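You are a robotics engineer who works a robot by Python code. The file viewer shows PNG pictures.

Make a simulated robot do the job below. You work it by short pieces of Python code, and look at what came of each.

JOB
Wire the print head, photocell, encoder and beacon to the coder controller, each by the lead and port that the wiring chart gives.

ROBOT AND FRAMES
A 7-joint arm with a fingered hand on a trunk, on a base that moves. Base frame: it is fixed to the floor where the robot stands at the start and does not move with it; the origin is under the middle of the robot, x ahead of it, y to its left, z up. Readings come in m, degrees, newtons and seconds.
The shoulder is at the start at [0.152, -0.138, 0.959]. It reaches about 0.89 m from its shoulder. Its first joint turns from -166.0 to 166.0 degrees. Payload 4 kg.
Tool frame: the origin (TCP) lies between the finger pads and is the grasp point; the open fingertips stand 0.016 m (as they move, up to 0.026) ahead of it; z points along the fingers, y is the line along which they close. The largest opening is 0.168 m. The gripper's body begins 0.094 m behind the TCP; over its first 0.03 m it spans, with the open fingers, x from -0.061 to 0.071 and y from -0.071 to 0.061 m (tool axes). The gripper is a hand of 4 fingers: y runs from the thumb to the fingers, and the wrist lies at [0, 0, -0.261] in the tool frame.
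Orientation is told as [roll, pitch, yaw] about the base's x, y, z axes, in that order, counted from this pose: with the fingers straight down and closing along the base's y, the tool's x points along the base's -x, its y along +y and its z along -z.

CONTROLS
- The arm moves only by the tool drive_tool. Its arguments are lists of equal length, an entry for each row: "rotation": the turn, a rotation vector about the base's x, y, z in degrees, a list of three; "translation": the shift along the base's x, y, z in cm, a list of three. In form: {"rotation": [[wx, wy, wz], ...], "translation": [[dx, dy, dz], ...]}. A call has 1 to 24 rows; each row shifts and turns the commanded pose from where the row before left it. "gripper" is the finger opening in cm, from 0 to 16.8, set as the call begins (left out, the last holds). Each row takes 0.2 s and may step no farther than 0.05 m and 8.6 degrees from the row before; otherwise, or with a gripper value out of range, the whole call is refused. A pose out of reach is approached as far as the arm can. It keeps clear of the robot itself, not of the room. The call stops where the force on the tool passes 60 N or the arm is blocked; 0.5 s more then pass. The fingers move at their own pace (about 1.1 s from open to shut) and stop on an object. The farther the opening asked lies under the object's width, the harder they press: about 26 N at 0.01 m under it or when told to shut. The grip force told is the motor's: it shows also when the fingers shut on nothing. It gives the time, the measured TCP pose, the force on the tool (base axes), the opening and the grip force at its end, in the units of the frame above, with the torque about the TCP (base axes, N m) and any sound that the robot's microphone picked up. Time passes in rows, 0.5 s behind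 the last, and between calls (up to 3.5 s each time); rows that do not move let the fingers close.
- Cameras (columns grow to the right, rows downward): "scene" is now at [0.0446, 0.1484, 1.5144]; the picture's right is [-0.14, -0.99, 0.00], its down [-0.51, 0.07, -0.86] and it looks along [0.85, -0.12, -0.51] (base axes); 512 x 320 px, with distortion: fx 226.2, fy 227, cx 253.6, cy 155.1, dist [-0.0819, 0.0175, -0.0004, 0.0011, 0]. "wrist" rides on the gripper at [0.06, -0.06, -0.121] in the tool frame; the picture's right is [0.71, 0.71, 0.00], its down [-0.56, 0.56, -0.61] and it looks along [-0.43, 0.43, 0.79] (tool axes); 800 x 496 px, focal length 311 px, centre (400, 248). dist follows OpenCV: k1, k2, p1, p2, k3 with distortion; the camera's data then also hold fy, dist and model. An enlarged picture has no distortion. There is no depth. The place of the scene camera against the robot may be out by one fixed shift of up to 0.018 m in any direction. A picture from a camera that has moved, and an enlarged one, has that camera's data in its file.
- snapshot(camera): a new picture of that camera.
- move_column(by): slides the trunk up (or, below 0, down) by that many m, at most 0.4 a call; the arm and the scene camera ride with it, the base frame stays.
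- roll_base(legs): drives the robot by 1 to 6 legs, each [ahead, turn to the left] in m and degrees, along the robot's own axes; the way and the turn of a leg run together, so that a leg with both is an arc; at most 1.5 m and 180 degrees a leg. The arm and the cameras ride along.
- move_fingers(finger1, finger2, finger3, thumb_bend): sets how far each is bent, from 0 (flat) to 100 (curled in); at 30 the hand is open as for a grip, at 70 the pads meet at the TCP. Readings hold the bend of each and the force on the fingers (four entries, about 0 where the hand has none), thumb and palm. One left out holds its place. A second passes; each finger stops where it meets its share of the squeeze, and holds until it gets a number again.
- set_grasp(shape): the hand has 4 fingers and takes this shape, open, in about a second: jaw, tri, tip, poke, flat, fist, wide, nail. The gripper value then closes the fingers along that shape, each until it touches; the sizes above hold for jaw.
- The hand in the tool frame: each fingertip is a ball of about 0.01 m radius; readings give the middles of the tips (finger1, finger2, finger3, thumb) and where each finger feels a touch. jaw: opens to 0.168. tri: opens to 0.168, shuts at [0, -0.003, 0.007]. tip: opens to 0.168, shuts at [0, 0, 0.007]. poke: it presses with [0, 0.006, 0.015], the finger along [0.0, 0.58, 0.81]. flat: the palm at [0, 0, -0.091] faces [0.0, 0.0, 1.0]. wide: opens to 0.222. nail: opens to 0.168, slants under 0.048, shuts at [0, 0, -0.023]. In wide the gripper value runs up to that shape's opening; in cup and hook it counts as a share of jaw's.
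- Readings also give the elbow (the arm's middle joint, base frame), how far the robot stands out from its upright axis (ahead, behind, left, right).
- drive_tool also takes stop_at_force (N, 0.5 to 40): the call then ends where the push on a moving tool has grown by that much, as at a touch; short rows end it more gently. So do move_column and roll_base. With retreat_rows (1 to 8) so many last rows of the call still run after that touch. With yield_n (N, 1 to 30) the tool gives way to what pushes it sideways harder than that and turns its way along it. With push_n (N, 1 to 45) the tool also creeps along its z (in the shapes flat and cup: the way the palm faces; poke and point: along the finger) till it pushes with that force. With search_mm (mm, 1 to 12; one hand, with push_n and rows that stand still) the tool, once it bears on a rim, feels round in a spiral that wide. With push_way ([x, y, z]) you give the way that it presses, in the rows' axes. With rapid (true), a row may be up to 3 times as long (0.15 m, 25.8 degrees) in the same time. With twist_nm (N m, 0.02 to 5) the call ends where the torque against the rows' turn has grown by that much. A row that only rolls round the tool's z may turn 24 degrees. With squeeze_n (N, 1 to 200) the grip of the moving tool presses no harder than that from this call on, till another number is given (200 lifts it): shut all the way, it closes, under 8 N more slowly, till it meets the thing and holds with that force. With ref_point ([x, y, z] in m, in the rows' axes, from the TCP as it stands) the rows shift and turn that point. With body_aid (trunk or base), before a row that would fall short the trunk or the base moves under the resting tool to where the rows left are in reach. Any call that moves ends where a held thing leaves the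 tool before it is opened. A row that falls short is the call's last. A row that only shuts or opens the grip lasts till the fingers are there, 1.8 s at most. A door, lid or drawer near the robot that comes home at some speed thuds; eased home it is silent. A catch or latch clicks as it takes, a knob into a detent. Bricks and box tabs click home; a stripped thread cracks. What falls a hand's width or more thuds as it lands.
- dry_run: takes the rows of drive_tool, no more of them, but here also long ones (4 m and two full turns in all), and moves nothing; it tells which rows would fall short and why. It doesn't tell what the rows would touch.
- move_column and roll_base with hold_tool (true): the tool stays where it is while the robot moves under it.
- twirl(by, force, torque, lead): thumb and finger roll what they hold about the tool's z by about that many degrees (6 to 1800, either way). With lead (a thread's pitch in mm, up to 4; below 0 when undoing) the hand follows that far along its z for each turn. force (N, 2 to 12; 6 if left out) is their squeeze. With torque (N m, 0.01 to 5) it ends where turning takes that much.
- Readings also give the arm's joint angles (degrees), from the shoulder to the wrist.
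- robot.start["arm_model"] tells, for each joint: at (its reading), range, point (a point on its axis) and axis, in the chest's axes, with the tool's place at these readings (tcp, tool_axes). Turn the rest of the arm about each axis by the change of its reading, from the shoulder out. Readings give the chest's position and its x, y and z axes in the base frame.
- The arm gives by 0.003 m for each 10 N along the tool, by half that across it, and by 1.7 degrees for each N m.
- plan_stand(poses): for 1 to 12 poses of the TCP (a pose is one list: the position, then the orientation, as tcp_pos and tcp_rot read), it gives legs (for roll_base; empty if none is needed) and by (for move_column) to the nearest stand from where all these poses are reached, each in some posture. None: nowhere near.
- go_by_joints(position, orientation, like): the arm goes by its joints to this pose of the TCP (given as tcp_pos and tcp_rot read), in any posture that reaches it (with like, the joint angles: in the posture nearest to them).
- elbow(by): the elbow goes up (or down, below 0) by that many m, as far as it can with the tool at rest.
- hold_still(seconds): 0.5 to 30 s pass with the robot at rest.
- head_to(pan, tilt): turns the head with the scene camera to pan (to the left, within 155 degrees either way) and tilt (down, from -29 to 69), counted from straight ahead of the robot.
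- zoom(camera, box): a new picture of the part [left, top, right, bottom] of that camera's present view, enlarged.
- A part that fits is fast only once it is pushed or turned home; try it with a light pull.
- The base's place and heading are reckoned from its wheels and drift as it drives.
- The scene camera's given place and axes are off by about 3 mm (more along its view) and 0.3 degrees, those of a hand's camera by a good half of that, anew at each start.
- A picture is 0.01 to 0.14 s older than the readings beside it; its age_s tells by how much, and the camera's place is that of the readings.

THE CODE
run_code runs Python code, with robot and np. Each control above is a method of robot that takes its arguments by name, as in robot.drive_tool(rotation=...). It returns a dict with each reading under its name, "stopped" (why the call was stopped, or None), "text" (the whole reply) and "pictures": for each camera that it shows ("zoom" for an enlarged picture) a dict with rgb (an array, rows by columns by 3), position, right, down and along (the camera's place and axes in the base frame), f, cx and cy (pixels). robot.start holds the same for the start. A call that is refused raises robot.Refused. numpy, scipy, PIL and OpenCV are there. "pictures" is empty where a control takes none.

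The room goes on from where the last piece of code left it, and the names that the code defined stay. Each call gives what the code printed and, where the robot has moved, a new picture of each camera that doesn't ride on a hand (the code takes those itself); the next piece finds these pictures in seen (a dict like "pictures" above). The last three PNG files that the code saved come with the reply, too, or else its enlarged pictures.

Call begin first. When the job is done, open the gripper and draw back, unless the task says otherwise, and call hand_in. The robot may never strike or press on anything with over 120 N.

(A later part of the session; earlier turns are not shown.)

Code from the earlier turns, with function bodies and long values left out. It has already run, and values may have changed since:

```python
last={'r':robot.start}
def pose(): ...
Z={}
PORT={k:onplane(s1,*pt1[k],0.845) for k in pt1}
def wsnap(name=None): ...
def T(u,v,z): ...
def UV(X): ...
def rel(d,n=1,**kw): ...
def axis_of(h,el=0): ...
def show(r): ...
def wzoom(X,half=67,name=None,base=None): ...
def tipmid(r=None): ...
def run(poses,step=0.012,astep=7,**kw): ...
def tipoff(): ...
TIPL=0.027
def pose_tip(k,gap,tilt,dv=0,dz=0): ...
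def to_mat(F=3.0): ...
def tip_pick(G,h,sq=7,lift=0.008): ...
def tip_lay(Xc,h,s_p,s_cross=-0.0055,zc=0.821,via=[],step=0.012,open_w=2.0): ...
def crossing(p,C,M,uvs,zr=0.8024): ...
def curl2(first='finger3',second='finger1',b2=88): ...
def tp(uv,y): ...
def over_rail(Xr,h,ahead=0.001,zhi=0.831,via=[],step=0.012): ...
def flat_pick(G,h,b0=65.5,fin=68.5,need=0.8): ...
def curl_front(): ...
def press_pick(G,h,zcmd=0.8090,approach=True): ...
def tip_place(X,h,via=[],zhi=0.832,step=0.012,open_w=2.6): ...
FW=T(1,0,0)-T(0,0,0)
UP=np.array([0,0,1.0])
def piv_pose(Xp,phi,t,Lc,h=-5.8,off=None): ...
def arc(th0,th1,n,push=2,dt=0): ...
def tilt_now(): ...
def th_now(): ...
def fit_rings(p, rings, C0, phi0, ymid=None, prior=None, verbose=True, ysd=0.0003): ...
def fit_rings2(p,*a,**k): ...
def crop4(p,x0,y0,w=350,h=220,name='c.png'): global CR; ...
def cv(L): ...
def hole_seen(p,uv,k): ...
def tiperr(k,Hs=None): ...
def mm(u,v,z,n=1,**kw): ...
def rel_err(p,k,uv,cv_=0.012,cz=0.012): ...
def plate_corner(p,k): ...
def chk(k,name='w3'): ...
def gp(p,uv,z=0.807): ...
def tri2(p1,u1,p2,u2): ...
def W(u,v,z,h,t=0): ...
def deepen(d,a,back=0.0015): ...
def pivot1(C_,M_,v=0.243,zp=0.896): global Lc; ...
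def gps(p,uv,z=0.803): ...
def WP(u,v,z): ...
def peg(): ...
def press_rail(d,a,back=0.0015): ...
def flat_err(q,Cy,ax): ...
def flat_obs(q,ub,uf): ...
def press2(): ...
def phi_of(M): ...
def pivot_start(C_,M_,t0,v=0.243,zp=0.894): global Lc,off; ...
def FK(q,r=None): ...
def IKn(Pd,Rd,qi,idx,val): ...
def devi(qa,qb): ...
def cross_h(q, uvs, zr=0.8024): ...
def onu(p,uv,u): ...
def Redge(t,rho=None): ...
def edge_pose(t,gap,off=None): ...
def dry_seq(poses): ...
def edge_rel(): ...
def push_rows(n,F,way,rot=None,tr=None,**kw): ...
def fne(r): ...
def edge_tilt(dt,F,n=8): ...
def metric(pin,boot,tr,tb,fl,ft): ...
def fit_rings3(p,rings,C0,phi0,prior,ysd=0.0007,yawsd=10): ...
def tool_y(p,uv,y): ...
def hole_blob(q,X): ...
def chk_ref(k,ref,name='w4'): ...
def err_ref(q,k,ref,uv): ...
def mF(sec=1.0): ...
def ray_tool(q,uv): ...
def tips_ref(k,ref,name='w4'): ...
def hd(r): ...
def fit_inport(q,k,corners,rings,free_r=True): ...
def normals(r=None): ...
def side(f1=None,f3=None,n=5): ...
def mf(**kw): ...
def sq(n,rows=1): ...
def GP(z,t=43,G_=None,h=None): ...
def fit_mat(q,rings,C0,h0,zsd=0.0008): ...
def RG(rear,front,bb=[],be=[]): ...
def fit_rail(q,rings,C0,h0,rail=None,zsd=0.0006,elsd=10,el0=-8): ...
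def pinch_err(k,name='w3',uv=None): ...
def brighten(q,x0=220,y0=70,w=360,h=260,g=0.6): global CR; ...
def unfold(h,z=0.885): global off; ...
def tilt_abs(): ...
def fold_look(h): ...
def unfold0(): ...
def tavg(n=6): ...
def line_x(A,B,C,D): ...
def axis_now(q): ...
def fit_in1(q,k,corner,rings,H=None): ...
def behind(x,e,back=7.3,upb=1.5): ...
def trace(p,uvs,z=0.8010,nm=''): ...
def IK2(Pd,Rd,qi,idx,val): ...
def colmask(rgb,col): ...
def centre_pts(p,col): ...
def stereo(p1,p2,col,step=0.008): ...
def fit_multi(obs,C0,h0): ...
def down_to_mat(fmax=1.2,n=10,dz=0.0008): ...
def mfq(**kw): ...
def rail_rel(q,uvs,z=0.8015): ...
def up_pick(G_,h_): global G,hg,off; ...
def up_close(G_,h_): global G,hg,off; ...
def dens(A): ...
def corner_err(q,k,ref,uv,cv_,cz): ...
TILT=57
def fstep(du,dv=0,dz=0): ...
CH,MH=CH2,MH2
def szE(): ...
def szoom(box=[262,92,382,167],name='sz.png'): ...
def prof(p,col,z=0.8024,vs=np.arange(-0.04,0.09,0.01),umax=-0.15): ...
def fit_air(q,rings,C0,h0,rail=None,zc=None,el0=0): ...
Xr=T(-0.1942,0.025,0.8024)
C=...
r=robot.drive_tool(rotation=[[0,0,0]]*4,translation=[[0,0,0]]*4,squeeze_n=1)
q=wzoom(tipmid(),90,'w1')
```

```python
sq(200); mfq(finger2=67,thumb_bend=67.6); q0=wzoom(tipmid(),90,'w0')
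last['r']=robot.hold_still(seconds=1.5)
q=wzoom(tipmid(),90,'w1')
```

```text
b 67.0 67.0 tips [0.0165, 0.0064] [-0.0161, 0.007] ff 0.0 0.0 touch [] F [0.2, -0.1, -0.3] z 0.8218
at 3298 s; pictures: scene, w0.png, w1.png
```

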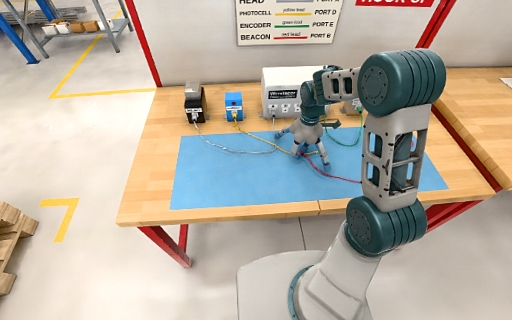

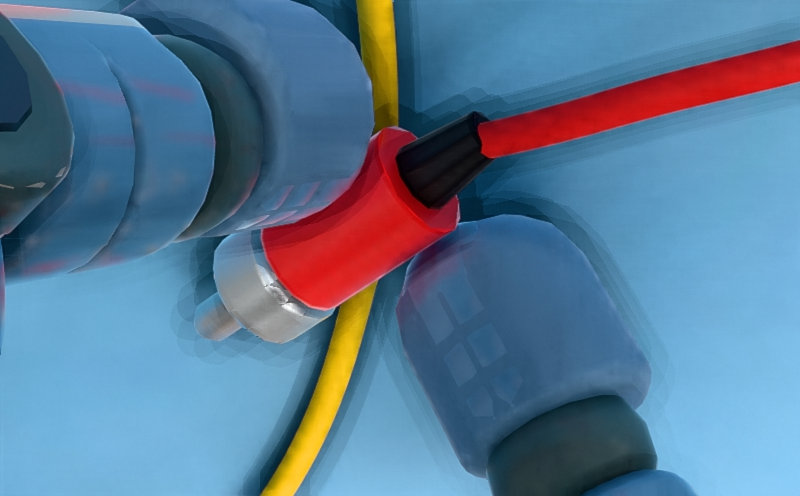

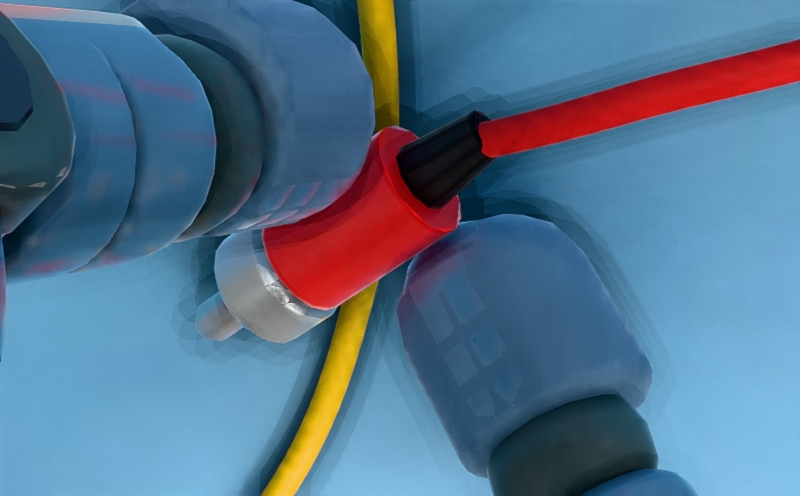

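```python
mfq(finger2=66,thumb_bend=66.8); mfq(thumb_bend=66); q0=wzoom(tipmid(),90,'w0'); mfq(finger2=64,thumb_bend=64.3)
q=wzoom(tipmid(),90,'w1')
```

```text
b 66.0 66.0 tips [0.0184, 0.0074] [-0.018, 0.0069] ff 0.0 0.1 touch [] F [0.7, -0.4, -0.6] z 0.8218
 b 66.0 66.0 tips [0.0184, 0.0074] [-0.018, 0.0069] ff 0.0 0.1 touch [] F [-0.2, 0.2, 1.1] z 0.8218
 b 64.0 64.0 tips [0.0225, 0.0071] [-0.022, 0.0066] ff 0.1 0.0 touch [] F [-0.6, -0.2, 0.0] z 0.8218
at 3300 s; pictures: scene, w0.png, w1.png
```

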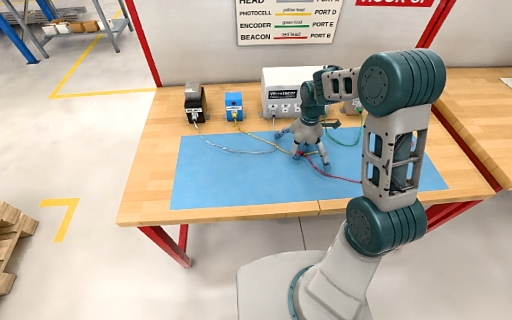

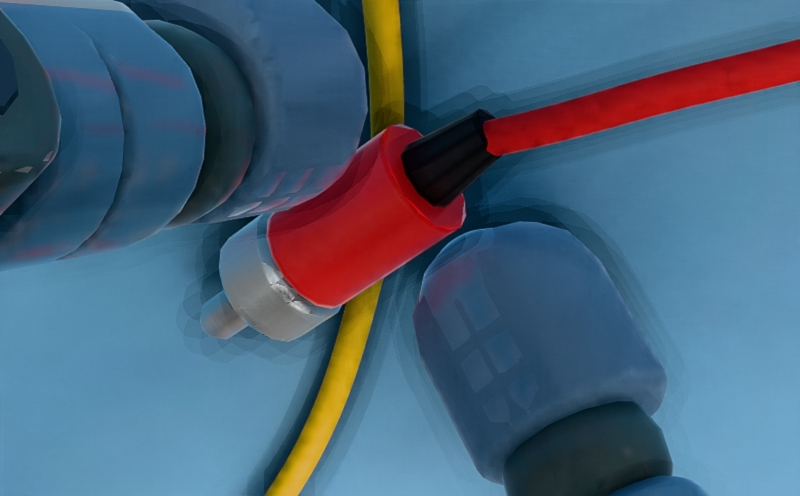

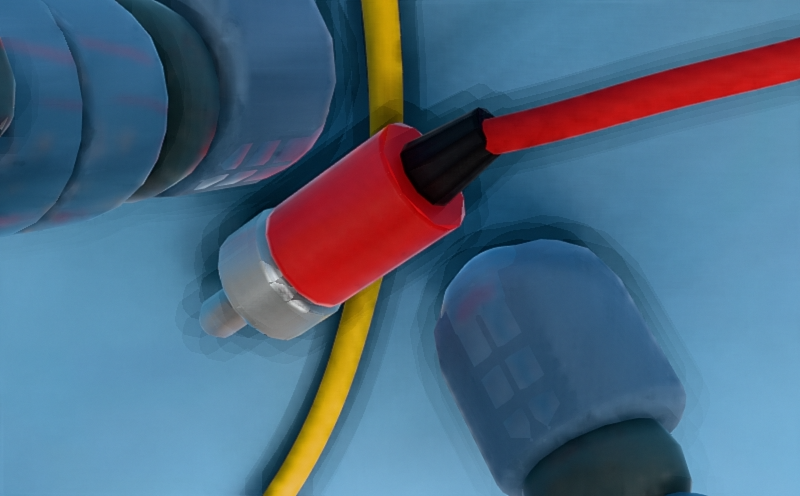

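```python
rg=RG([(386,126),(379,148),(392,184),(420,215),(452,230),(464,215),(410,127)],[(270,212),(270,250),(295,288),(335,305)],[(401,155),(413,185),(440,205)],[(478,108),(497,158)])
C,h,el=fit_rail(q,rg,C,30,rail=[(386,110),(361,300)]); print(UV(C))
```

```text
rms 2.1 [ 0.7257 -0.1161  0.8098] head 36.4 el -10.8
tips s -5.0 lat -0.4 up 4.2
rail crosses at s -2.2 angle 39, axis z there 0.8103
[-0.1922835   0.02483958  0.80984309]
at 3300 s; pictures: none, as the robot has not moved
```

```python
Cr,hr,elr=C.copy(),h,el
rel([0,0,0.02],4); rel([0,0,0.04],3)
mf(finger2=57,thumb_bend=57); sq(200); side(f1=100,f3=0); mfq(finger2=64,thumb_bend=64.3)
off=tipoff(); a=axis_of(hr,elr); G=Cr-0.007*a; hg=hr-1
run([GP(0.87,20),GP(0.855,46)],step=0.012,astep=6); print(last['r']['joint angles'])
side(f3=62,n=14)
run([GP(0.826,46)],step=0.008,astep=6); print(last['r']['joint angles'])
last['r']=robot.hold_still(seconds=0.5)
q=wzoom(Cr,90,'w2')
```

```text
t 3301.6 pos [0.7211, -0.1186, 0.8436] rot [0.1, 0.1, 37.2] F [0.8, -0.5, -0.3] M [0.0, -0.03, 0.0] w 0.0983 gf 0.0 stop None
t 3302.6 pos [0.7196, -0.1171, 0.8823] rot [0.0, 0.0, 37.1] F [0.5, -0.9, -0.4] M [0.01, -0.03, 0.01] w 0.0983 gf 0.1 stop None
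[16.0, 56.0, 18.0, 56.0] [-0.0006, 0.0385, 0.0068] [0.0004, -0.0395, 0.0071] [0.0, 0.1, 0.0, 0.0, 0.0, 0.1] None F [-0.3, -0.9, -0.2]
[100.0, 56.0, 0.0, 56.0] [[-0.023, -0.0003, -0.0531], [0.0001, 0.0386, 0.0061], [-0.1255, 0.0, -0.0149], [0.0004, -0.0395, 0.0071]] [0.0, 0.0, 0.0, 0.0, 0.1, 0.0] None
 b 64.0 64.0 tips [0.023, 0.0073] [-0.0217, 0.0073] ff 0.0 0.1 touch [] F [0.0, -1.1, 0.4] z 0.8824
[70.4, -54.8, 19.4, 135.8, -36.5, -4.5, -138.6]
[100.0, 64.0, 61.0, 64.0] [[-0.023, -0.0003, -0.0531], [-0.0003, 0.0221, 0.0066], [-0.028, 0.0004, 0.0081], [0.0008, -0.0217, 0.0073]] [0.0, 0.0, 0.0, 0.0, 0.0, 0.0] None
[70.3, -54.6, 25.9, 135.0, -37.0, -9.1, -142.2]
at 3318 s; pictures: scene, w2.png
```

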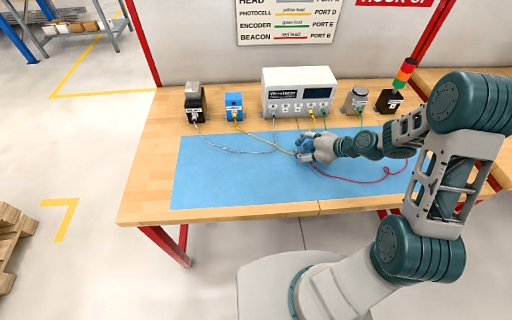

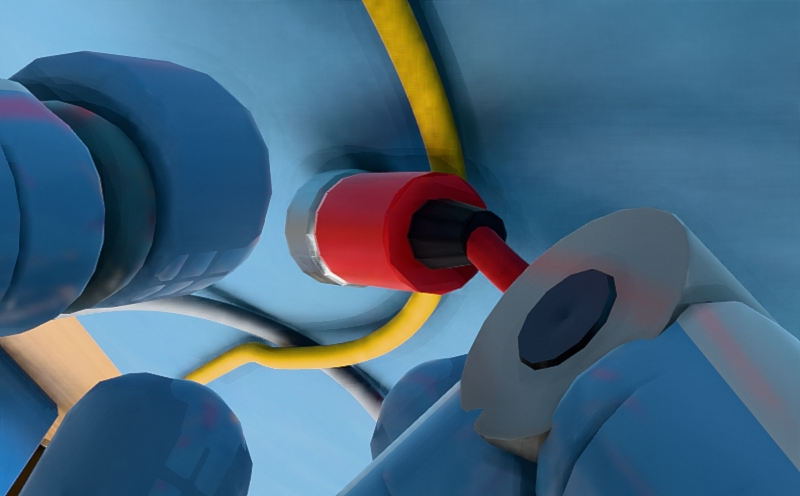

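```python
rg=RG([(432,172),(402,186),(385,218),(388,258),(410,287),(445,293),(472,277),(486,205),(462,178)],[(352,175),(327,192),(316,228),(324,262),(348,285)],[(440,199),(415,213),(409,240),(425,265)],[])
C2,h2,el2=fit_rail(q,rg,Cr,hr,el0=-11,elsd=3)
a=axis_of(hr,-10.5); G=C2-0.007*a
d=G-tipmid(); d[2]=0.8165-tipmid()[2]; rel(d,4)
down_to_mat(); show(last['r']); print(last['r']['joint angles'])
last['r']=robot.hold_still(seconds=0.5)
q=wzoom(C2,90,'w2'); flat_err(q,C2,axis_of(hr))
```

```text
rms 1.4 [ 0.7256 -0.1147  0.8098] head 36.1 el -7.4
tips s -8.3 lat -4.5 up 16.3
t 3319.5 pos [0.7142, -0.1212, 0.8191] rot [0.1, -46.0, 35.2] F [-0.3, 0.2, -0.6] M [0.01, -0.01, 0.01] w 0.0525 gf 0.1 stop None
z 0.8114 [0.0, 1.6, 0.0, 0.1, 1.1, 0.0] [None, [0.0062, 0.023, 0.0177], None, [0.0064, -0.0224, 0.0174]]
 b 64.0 64.0 tips [0.0221, 0.0066] [-0.0217, 0.0073] ff 1.6 1.1 touch [[0.0062, 0.023, 0.0177], [0.0064, -0.0224, 0.0174]] F [-0.6, 0.0, 3.0] z 0.8164
[70.4, -55.2, 29.1, 135.7, -37.3, -12.4, -144.2]
tips at s -6.9 lat 0.7 z 0.8122
at 3323 s; pictures: scene, w2.png
```

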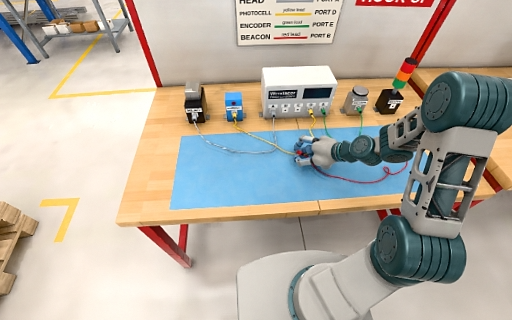

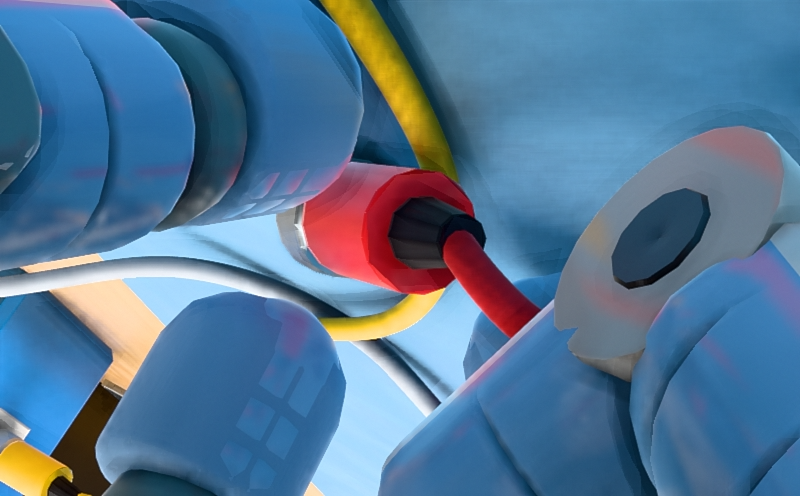

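```python
for i in range(6):
    r=robot.drive_tool(rotation=[[0,0,0]]*2,translation=[[0,0,0.04],[0,0,0]]); last['r']=r; ff=r['finger forces']; print(ff,tipmid()[2].round(4))
    if max(ff[1],ff[4])<0.3: break
sq(7); mfq(finger2=66.5,thumb_bend=66.8); q=wzoom(C2,90,'w1')
mfq(finger2=72,thumb_bend=68.3); mfq(finger2=72)
q=wzoom(C2,90,'w2'); print(tipmid())
```

```text
[0.0, 1.9, 0.1, 0.0, 0.9, 0.0] 0.8114
[0.0, 1.7, 0.0, 0.0, 0.9, 0.0] 0.8114
[0.0, 1.7, 0.0, 0.1, 0.9, 0.1] 0.8114
[0.0, 1.8, 0.0, 0.0, 0.9, 0.0] 0.8114
[0.1, 0.2, 0.1, 0.1, 0.3, 0.0] 0.8111
[0.1, 0.0, 0.0, 0.1, 0.1, 0.0] 0.8121
 b 66.0 66.0 tips [0.018, 0.0069] [-0.0179, 0.0073] ff 0.0 0.1 touch [] F [-1.3, -0.4, 0.0] z 0.8174
 b 66.0 69.0 tips [0.017, 0.0079] [-0.0125, 0.0064] ff 1.7 2.0 touch [[-0.0002, 0.0091, 0.0074], [0.0003, -0.0054, 0.0083]] F [0.5, -0.4, -0.2] z 0.8175
 b 67.0 67.0 tips [0.0144, 0.0081] [-0.0154, 0.0068] ff 1.4 1.3 touch [[0.0016, 0.0073, 0.0078], [0.0001, -0.0068, 0.0081]] F [0.3, -0.6, -0.2] z 0.8174
[ 0.71905118 -0.12021921  0.81258447]
at 3330 s; pictures: scene, w1.png, w2.png
```

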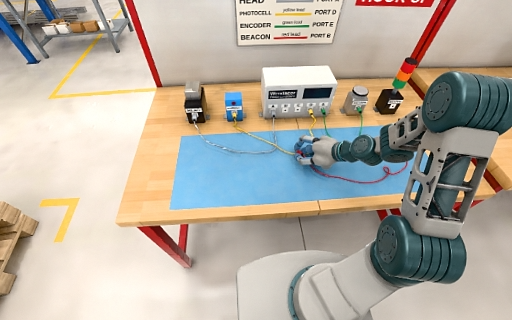

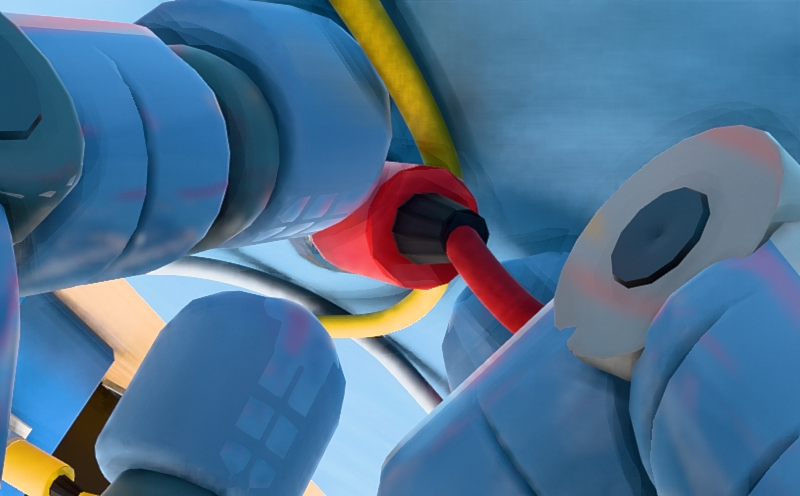

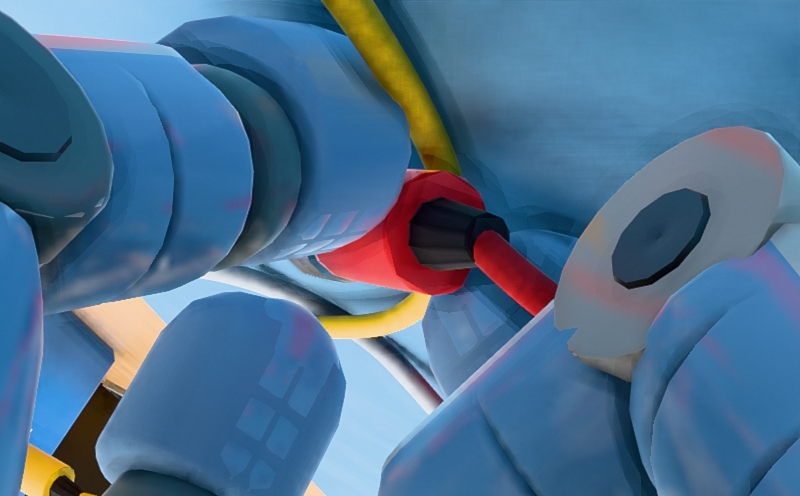

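```python
sq(9); mfq(finger2=72)
if min(last['r']['finger forces'][1],last['r']['finger forces'][4])<3: mfq(finger2=72)
tavg(6)
q=wzoom(tipmid(),67,'w2'); brighten(q,260,110,360,260)
```

```text
b 67.0 69.0 tips [0.0145, 0.0077] [-0.0132, 0.0075] ff 4.5 4.5 touch [[0.0018, 0.0084, 0.0086], [0.0007, -0.0064, 0.0081]] F [-0.9, -0.3, 0.9] z 0.8175
touch [[0.9, 9.1, 9.1], [0.2, -6.1, 7.9]] tips [[-1.0, 15.7, 8.0], [0.2, -13.2, 7.5]] off [-2.2 -0.2] [0.1, 4.7, 0.0, 0.0, 4.5, 0.0]
at 3334 s; pictures: scene, w2.png, c.png
```

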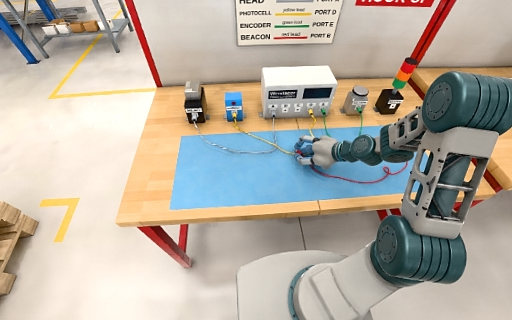

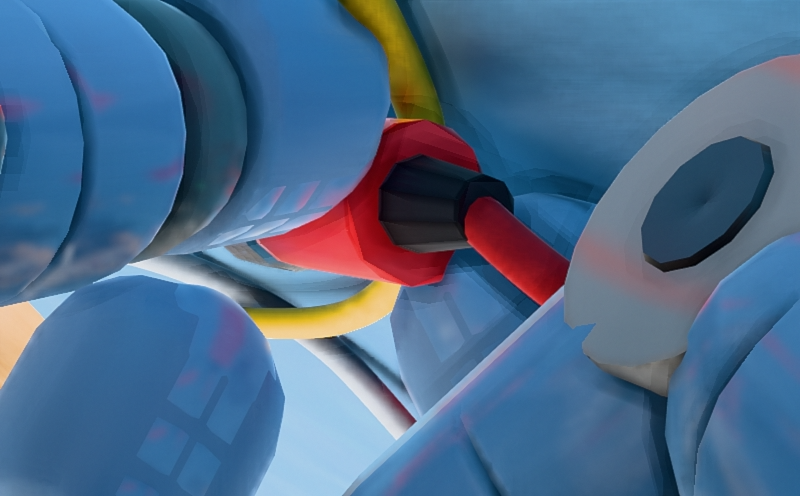

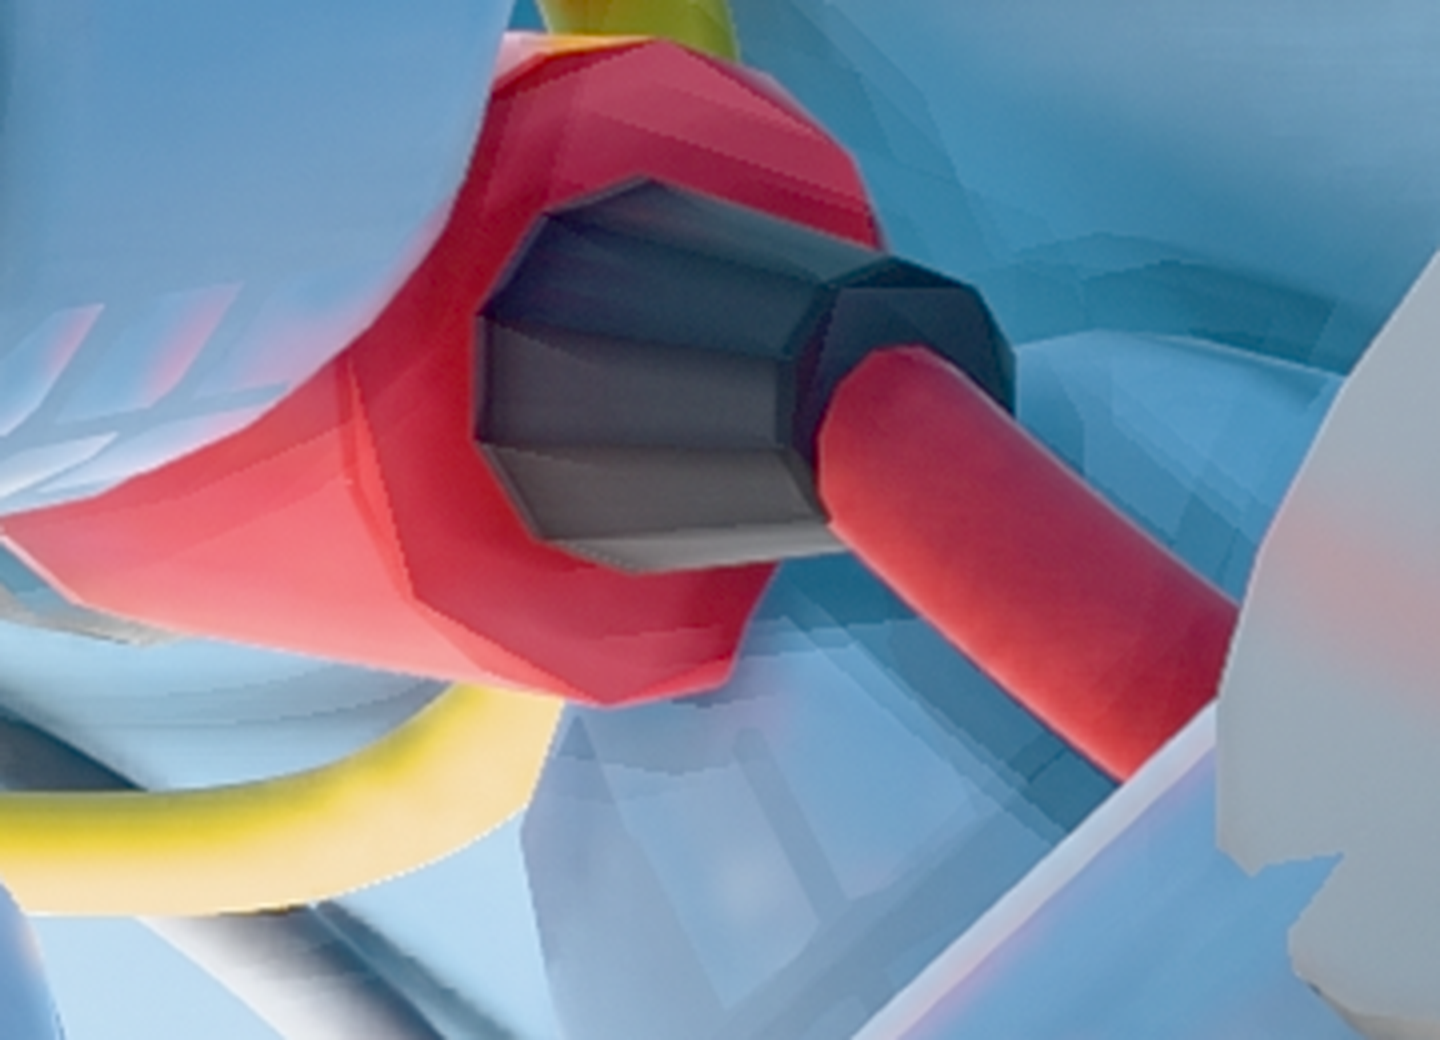

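```python
print('E grip',CH,MH[:,0],TILT, 'off',(np.array([0,0,0.007])-CH)@MH)
CHE,MHE=CH.copy(),MH.copy()
rg=RG(cv([(495,85),(655,38),(770,72),(850,150),(885,245),(730,682),(600,705),(405,605),(345,480),(340,370)]),cv([(5,535),(70,600),(190,636)]),cv([(650,178),(540,213),(478,315),(475,440),(535,540),(635,573)]),cv([(890,255),(820,283),(780,360),(780,447),(830,525),(980,287),(1015,360)]))
Cn,Mn=fit_rings3(q,rg,CHE,56,-0.007)
print((np.array([0,0,0.007])-Cn)@Mn)
```

```text
E grip [-0.00150784  0.00136492  0.01055166] [-0.54509119 -0.03346807  0.83770847] 57 off [-0.00375148 -0.00149131  0.00067322]
rms 0.8 [ 0.1  0.4 -0.2  0.5] C [-0.0032  0.001   0.0132] pitch 48.5 yaw -2.5 pinch s -5.9 off 1.5 pin [-0.0211 -0.0001  0.0334]
[-0.00668997 -0.00133482  0.00170023]
at 3334 s; pictures: none, as the robot has not moved
```

```python
z0=tipmid()[2]; p0=pose()[0].copy(); R_=pose()[1]; a=axis_of(hg)
run([(p0+UP*0.003,R_),(p0+UP*0.003-a*0.003,R_),(p0-a*0.003,R_)],step=0.002); last['r']=robot.hold_still(seconds=0.5); show(last['r']); print((pose()[0]-p0)@a,pose()[0][2]-p0[2])
q=wzoom(tipmid(),67,'w1'); 
```

```text
b 66.0 69.0 tips [0.0157, 0.008] [-0.0132, 0.0075] ff 4.1 4.0 touch [[0.0004, 0.0087, 0.0074], [0.0002, -0.0064, 0.0079]] F [-0.9, 0.3, 0.9] z 0.8184
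-0.0010466446108553804 0.0009000000000000119
at 3336 s; pictures: scene, w1.png
```

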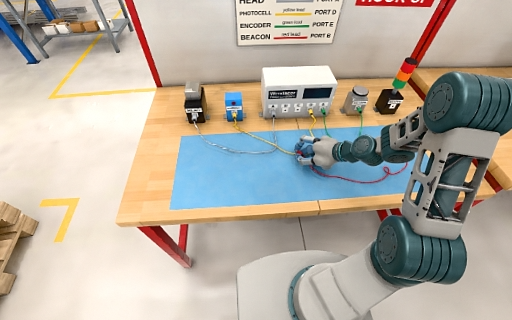

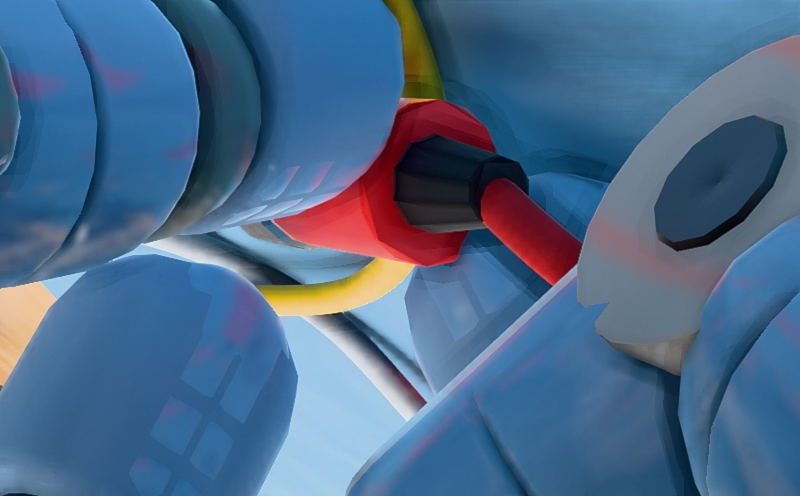

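```python
cross_h(q,[(425,85),(385,272)],0.802)
r=robot.drive_tool(rotation=[[0,0,0]]*4,translation=[(-a*0.2).tolist(),[0,0,0],[0,0,-0.12],[0,0,0]]); last['r']=r; show(r); print((pose()[0]-p0)@a,pose()[0][2]-p0[2])
q=wzoom(tipmid(),67,'w1'); 
```

```text
rail 6.0 mm ahead of pinch, angle 31, tips z 0.8118
 b 67.0 67.0 tips [0.0133, 0.0073] [-0.0157, 0.0071] ff 2.6 1.6 touch [[0.002, 0.0082, 0.0108], [0.0006, -0.0073, 0.0082]] F [-1.5, 0.7, 1.2] z 0.8163
-0.003173044228654557 -0.0011999999999999789
at 3337 s; pictures: scene, w1.png
```

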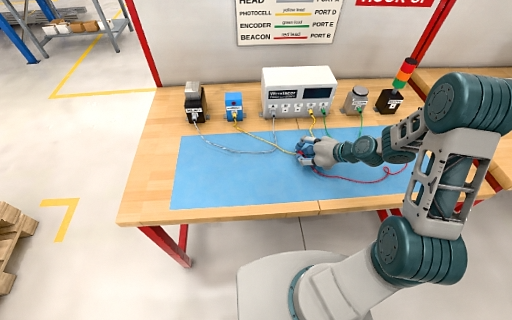

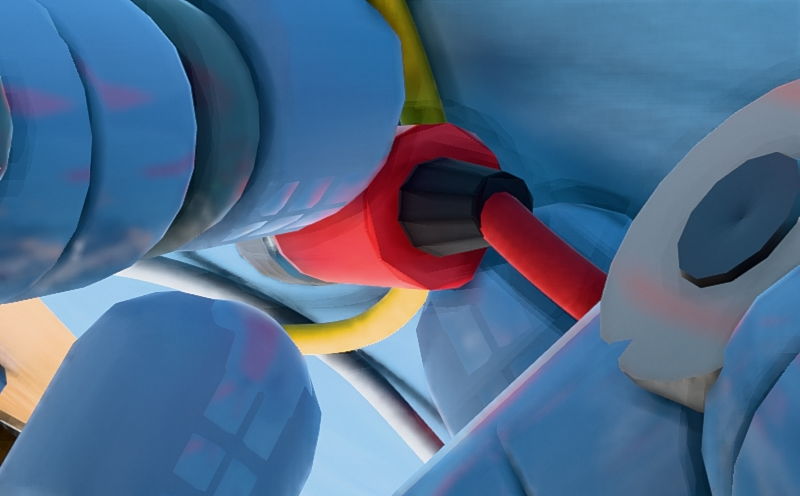

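```python
sq(200); mfq(finger2=66.6,thumb_bend=67.2); last['r']=robot.hold_still(seconds=0.5); show(last['r'])
q=wzoom(tipmid(),67,'w2'); brighten(q,260,110,360,260)
```

```text
b 66.0 69.0 tips [0.0174, 0.0068] [-0.0155, 0.0082] ff 0.0 2.5 touch [[0.0056, -0.0171, 0.0191]] F [1.1, -1.1, 3.0] z 0.8172
 b 66.0 66.0 tips [0.0174, 0.0068] [-0.0205, 0.008] ff 0.1 2.2 touch [[0.0064, -0.0209, 0.0188]] F [0.8, -0.8, 1.9] z 0.817
at 3341 s; pictures: scene, w2.png, c.png
```

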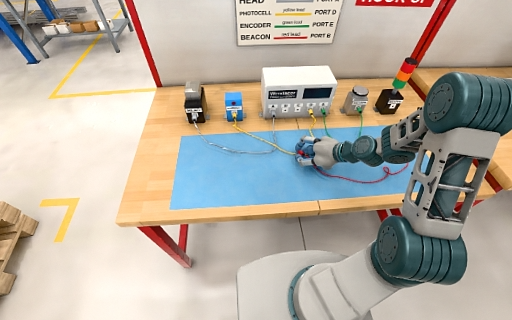

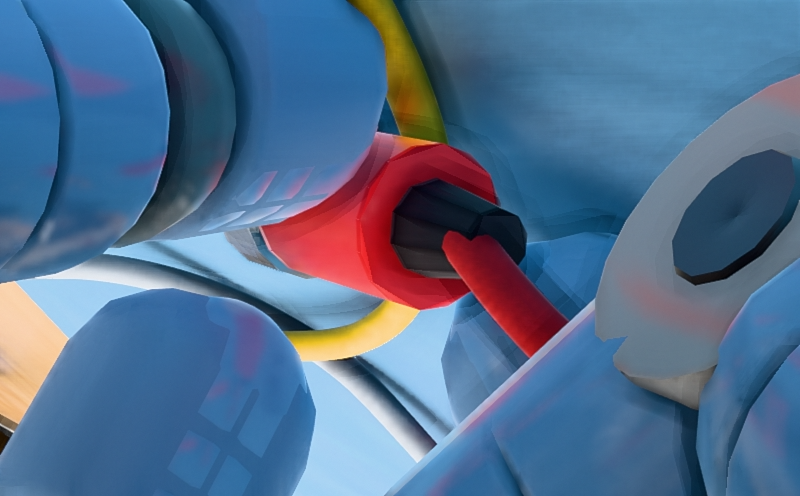

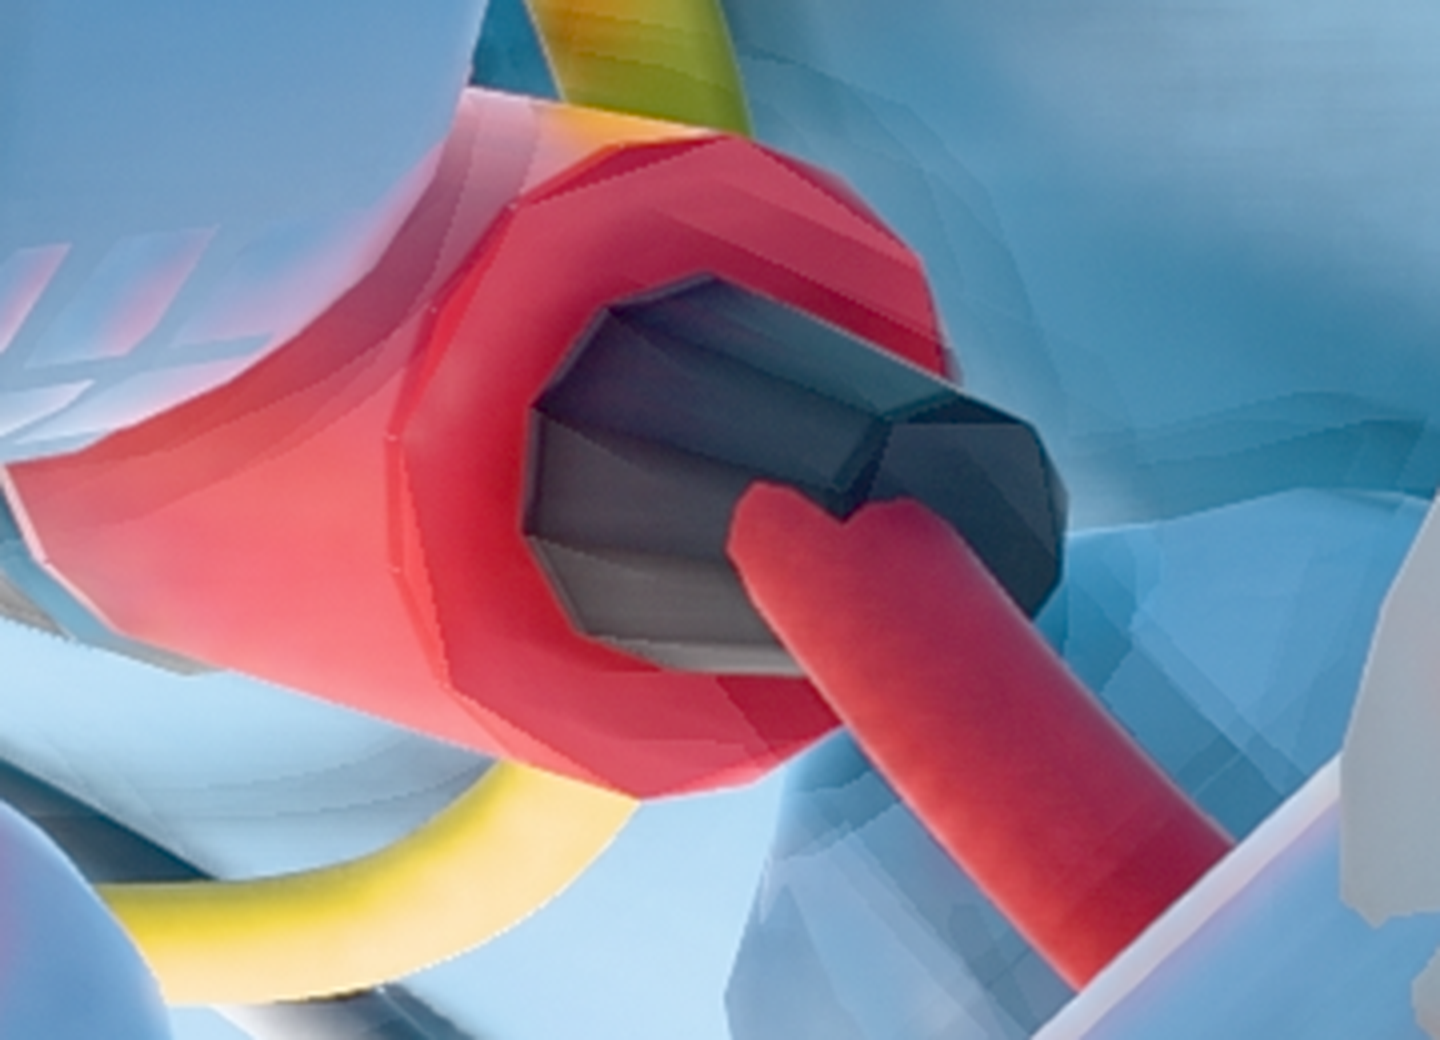

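```python
rg=RG(cv([(515,205),(620,145),(745,135),(840,175),(920,258),(950,360),(760,780),(640,798),(440,685),(393,570),(388,435),(430,310)]),cv([(5,470),(45,565),(120,633)]),cv([(710,273),(605,310),(530,410),(522,535),(580,635),(670,672)]),cv([(955,388),(875,420),(835,485),(1035,425),(1067,500),(1060,585)]))
C3,h3,el3=fit_rail(q,rg,C2,hr,el0=-11,elsd=5,rail=cv([(650,80),(545,840)]))
Cn,Mn=fit_rings3(q,rg,Cn,56,-0.007); print((np.array([0,0,0.007])-Cn)@Mn)
for i in range(6):
    r=robot.drive_tool(rotation=[[0,0,0]]*2,translation=[[0,0,0.04],[0,0,0]]); last['r']=r; ff=r['finger forces']; print(ff,r['tcp_pos'][2])
    if max(ff[1],ff[4])<0.4: break
show(r)
```

```text
rms 1.8 [ 0.721  -0.1188  0.8111] head 29.9 el -6.0
tips s -7.0 lat -2.1 up -0.2
rail crosses at s 0.4 angle 37, axis z there 0.8111
rms 0.8 [ 2.1 -0.1 -0.5  0.6] C [-0.0036 -0.0006  0.0117] pitch 52.1 yaw -5.1 pinch s -5.7 off -0.6 pin [-0.0202 -0.003   0.0329]
[-5.95141283e-03  8.40241027e-05 -1.14328975e-05]
[0.1, 0.1, 0.0, 0.0, 0.7, 0.0] 0.8164
[0.1, 0.0, 0.1, 0.0, 0.1, 0.1] 0.8167
 b 66.0 67.0 tips [0.0174, 0.0068] [-0.0171, 0.0069] ff 0.0 0.1 touch [] F [0.6, 0.3, 0.0] z 0.8167
at 3344 s; pictures: scene
```

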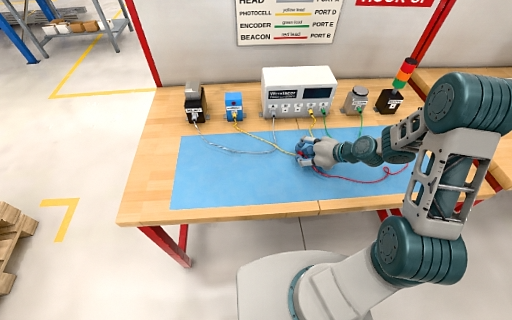

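```python
sq(7); mfq(finger2=72,thumb_bend=68.3); mfq(finger2=72)
sq(9); mfq(finger2=72)
if min(last['r']['finger forces'][1],last['r']['finger forces'][4])<3: mfq(finger2=72)
rel([0,0,0.008],4); show(last['r'])
tavg(4)
q=wzoom(tipmid(),67,'w2'); brighten(q,260,110,360,260)
```

```text
b 66.0 68.0 tips [0.0156, 0.0082] [-0.0129, 0.0076] ff 2.1 1.5 touch [[0.0013, 0.0104, 0.0105], [-0.0004, -0.0047, 0.0078]] F [0.3, -0.2, 0.4] z 0.8168
 b 67.0 67.0 tips [0.0151, 0.0075] [-0.0155, 0.0062] ff 2.2 1.3 touch [[0.003, 0.0112, 0.0117], [-0.0003, -0.0055, 0.0073]] F [0.4, 0.3, 1.6] z 0.8169
 b 68.0 69.0 tips [0.0138, 0.0072] [-0.0146, 0.0084] ff 4.0 4.6 touch [[0.0018, 0.006, 0.0081], [0.0014, -0.0095, 0.0098]] F [1.0, -0.6, 0.5] z 0.8171
t 3349.1 pos [0.7117, -0.1238, 0.8251] rot [0.1, -46.1, 35.2] F [-0.3, 0.3, -0.3] M [-0.01, 0.01, 0.02] w 0.0499 gf 5.2 stop None
 b 67.0 68.0 tips [0.015, 0.0086] [-0.0124, 0.0071] ff 5.1 5.2 touch [[-0.0004, 0.0086, 0.0066], [0.0004, -0.0056, 0.0067]] F [-0.3, 0.3, -0.3] z 0.8251
touch [[-0.0, 7.9, 6.9], [-0.2, -6.2, 7.1]] tips [[0.2, 15.0, 8.6], [-0.2, -12.4, 7.1]] off [1.1 0. ] [0.0, 5.1, 0.0, 0.1, 5.1, 0.0]
at 3350 s; pictures: scene, w2.png, c.png
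```

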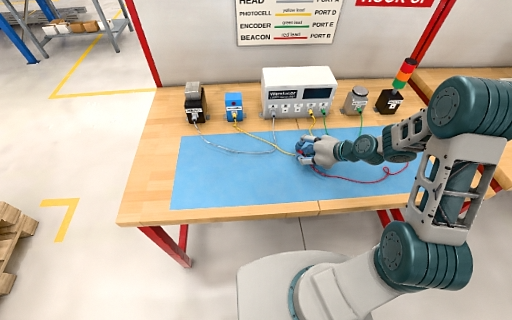

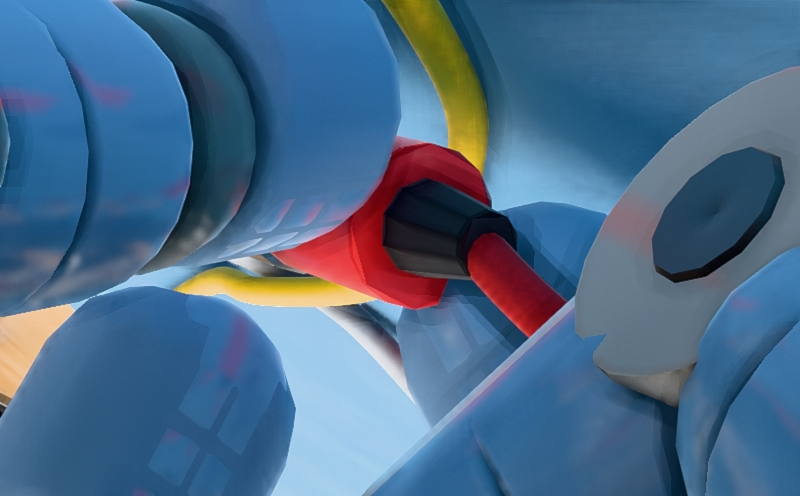

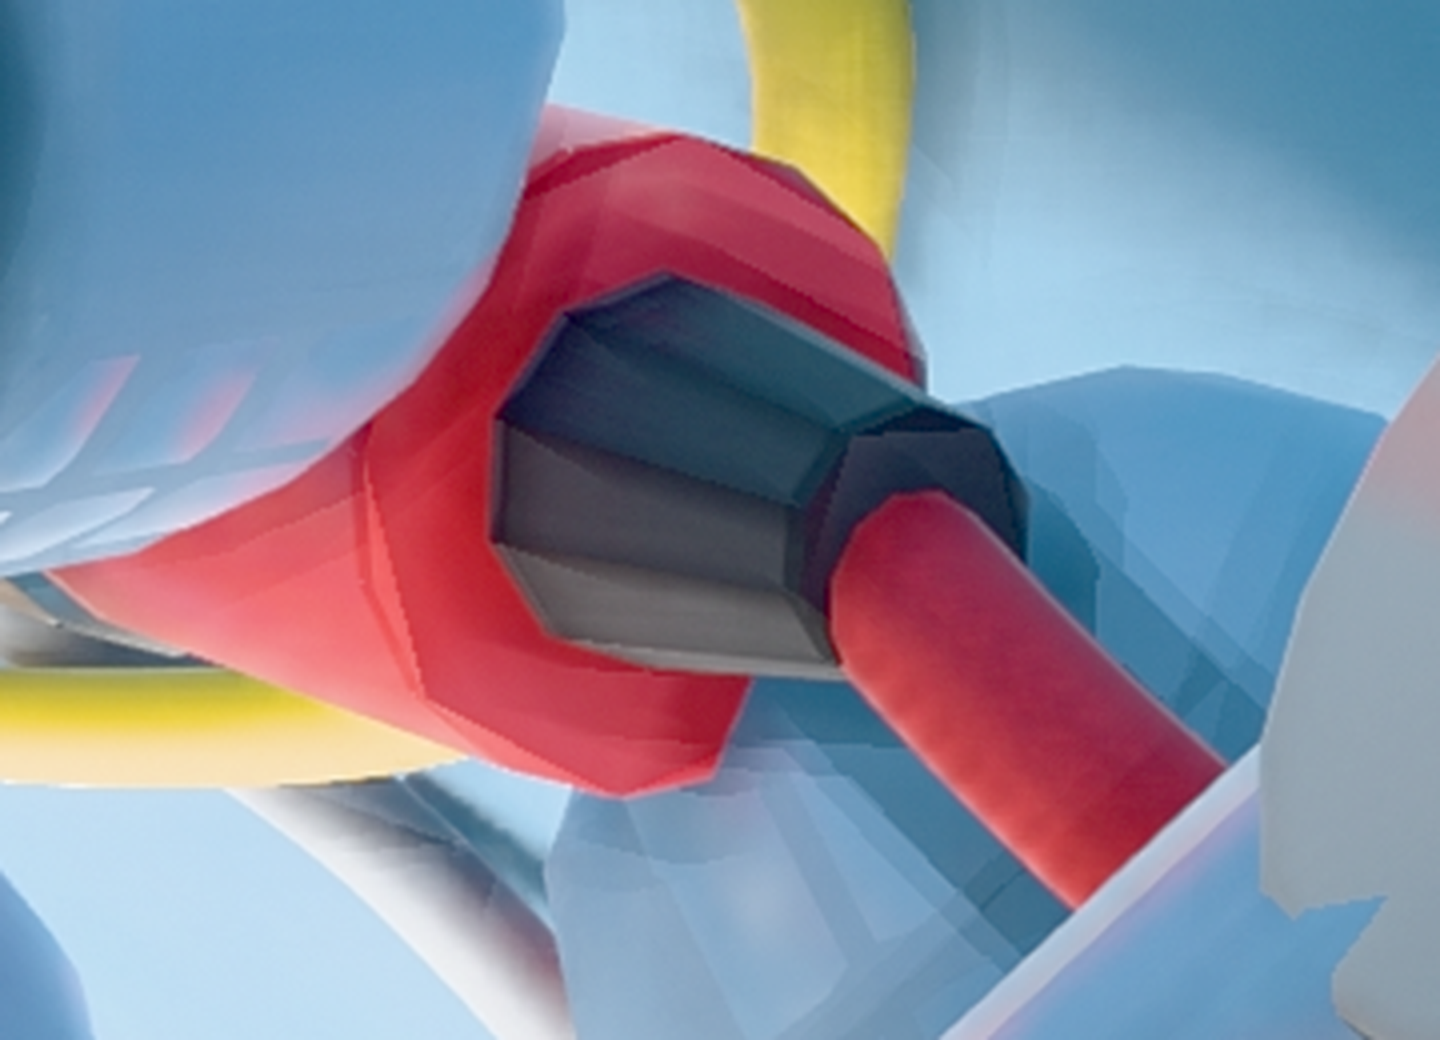

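```python
rg=RG(cv([(570,148),(680,130),(795,168),(880,250),(925,365),(712,778),(620,798),(415,695),(360,580),(355,460)]),cv([(48,575),(100,615),(200,655)]),cv([(668,272),(565,312),(495,415),(490,540),(548,633),(650,668)]),cv([(920,405),(840,430),(790,505),(785,595),(835,665),(990,428),(1027,505)]))
CH,MH=fit_rings3(q,rg,Cn,54,-0.0062); print((np.array([0,0,0.007])-CH)@MH)
TILT=float(np.round(np.degrees(np.arctan2(MH[2,0],-MH[0,0])),1)); print(TILT,TIPL)
dry_seq([pose_tip('B',0.10,TILT),pose_tip('B',0.04,TILT),pose_tip('B',0.0,TILT),pose_tip('B',-0.012,TILT)])
```

```text
rms 0.8 [-0.1  0.  -0.5  0.1] C [-0.0034  0.0007  0.0127] pitch 52.9 yaw -4.9 pinch s -6.0 off 0.2 pin [-0.0196 -0.0016  0.0342]
[-0.00652307 -0.00128386  0.00070597]
52.9 0.027
every row is in reach
fingertips at the last pose, as now bent (base frame): [[0.864, -0.108, 0.905], [0.899, -0.093, 0.85], [0.913, -0.108, 0.872], [0.898, -0.121, 0.851]]
at 3350 s; pictures: scene
```

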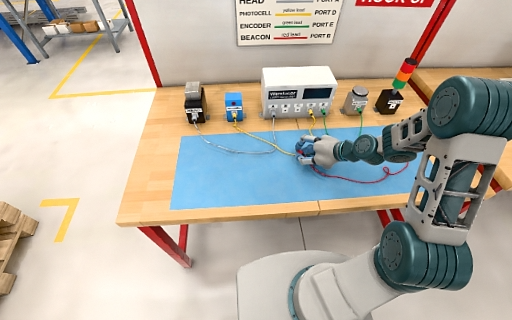

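```python
off=tipoff(); u0=UV(tipmid())
run([W(u0[0],u0[1],0.835,30,47),W(-0.175,0.04,0.845,12,50),pose_tip('B',0.09,TILT),pose_tip('B',0.03,TILT)],step=0.008,astep=4); show(last['r']); print(last['r']['joint angles'])
last['r']=robot.hold_still(seconds=0.5)
w=wsnap('w'); q=wzoom(PORT['B']-0.02*FW,90,'w2')
```

```text
b 67.0 68.0 tips [0.015, 0.0086] [-0.0124, 0.0071] ff 5.1 5.1 touch [[-0.0001, 0.0075, 0.0069], [0.0, -0.0068, 0.007]] F [0.1, 0.8, -0.2] z 0.8549
[59.3, -80.1, 29.1, 123.6, 14.9, -23.5, -73.5]
at 3356 s; pictures: scene, w.png, w2.png
```

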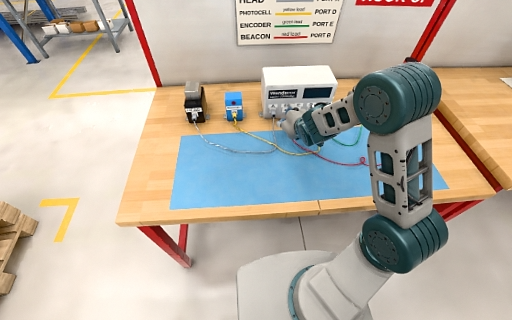

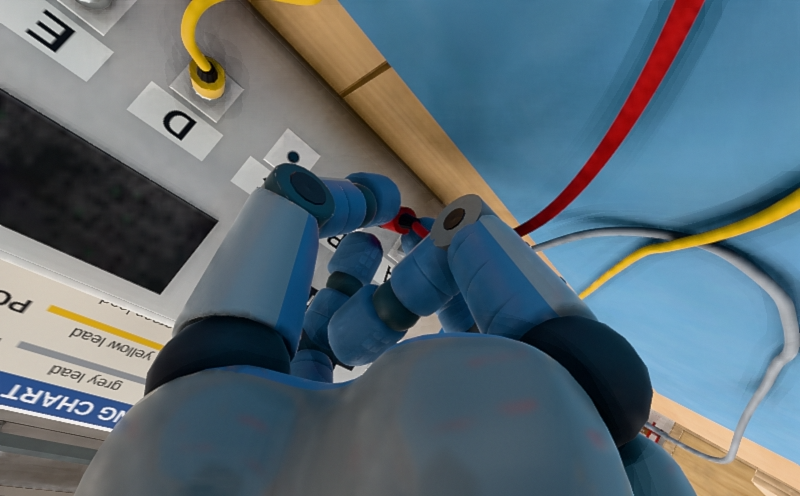

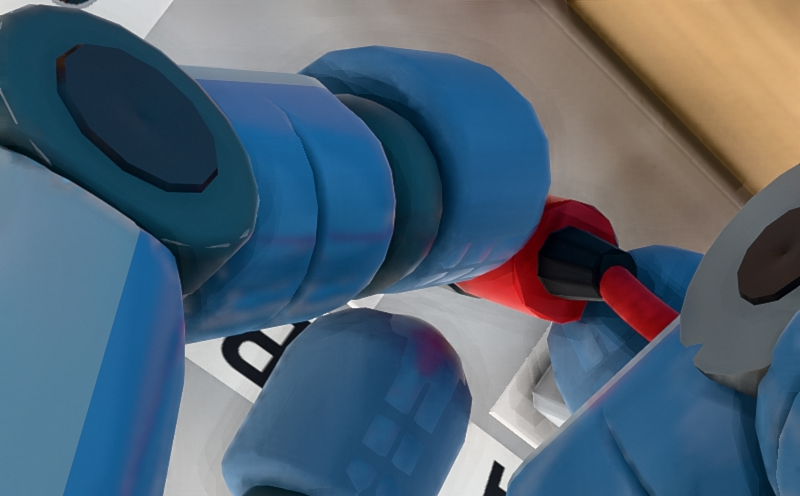

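```python
e=chk_ref('B','C','w4')
run([pose_tip('B',0.008,TILT,-e[1]*1e-3,-e[2]*1e-3)],step=0.005); last['r']=robot.hold_still(seconds=0.5); show(last['r'])
e=chk_ref('B','C','w4'); q4=Z['w4']
q=wzoom(tipmid(),67,'w2'); brighten(q,260,110,360,260)
```

```text
blob [426. 219.] 5666 shift [ 1.3 -0.6] pin err [-30.7  -2.   -0.2]
 b 67.0 68.0 tips [0.015, 0.0086] [-0.0124, 0.0071] ff 5.0 5.1 touch [[-0.0002, 0.0082, 0.0065], [-0.0001, -0.0061, 0.0072]] F [0.9, 0.4, -0.3] z 0.855
blob [416. 214.] 7299 shift [ 0.4 -0.4] pin err [-8.6  2.3  0.7]
at 3357 s; pictures: scene, w4.png, w2.png, c.png
```

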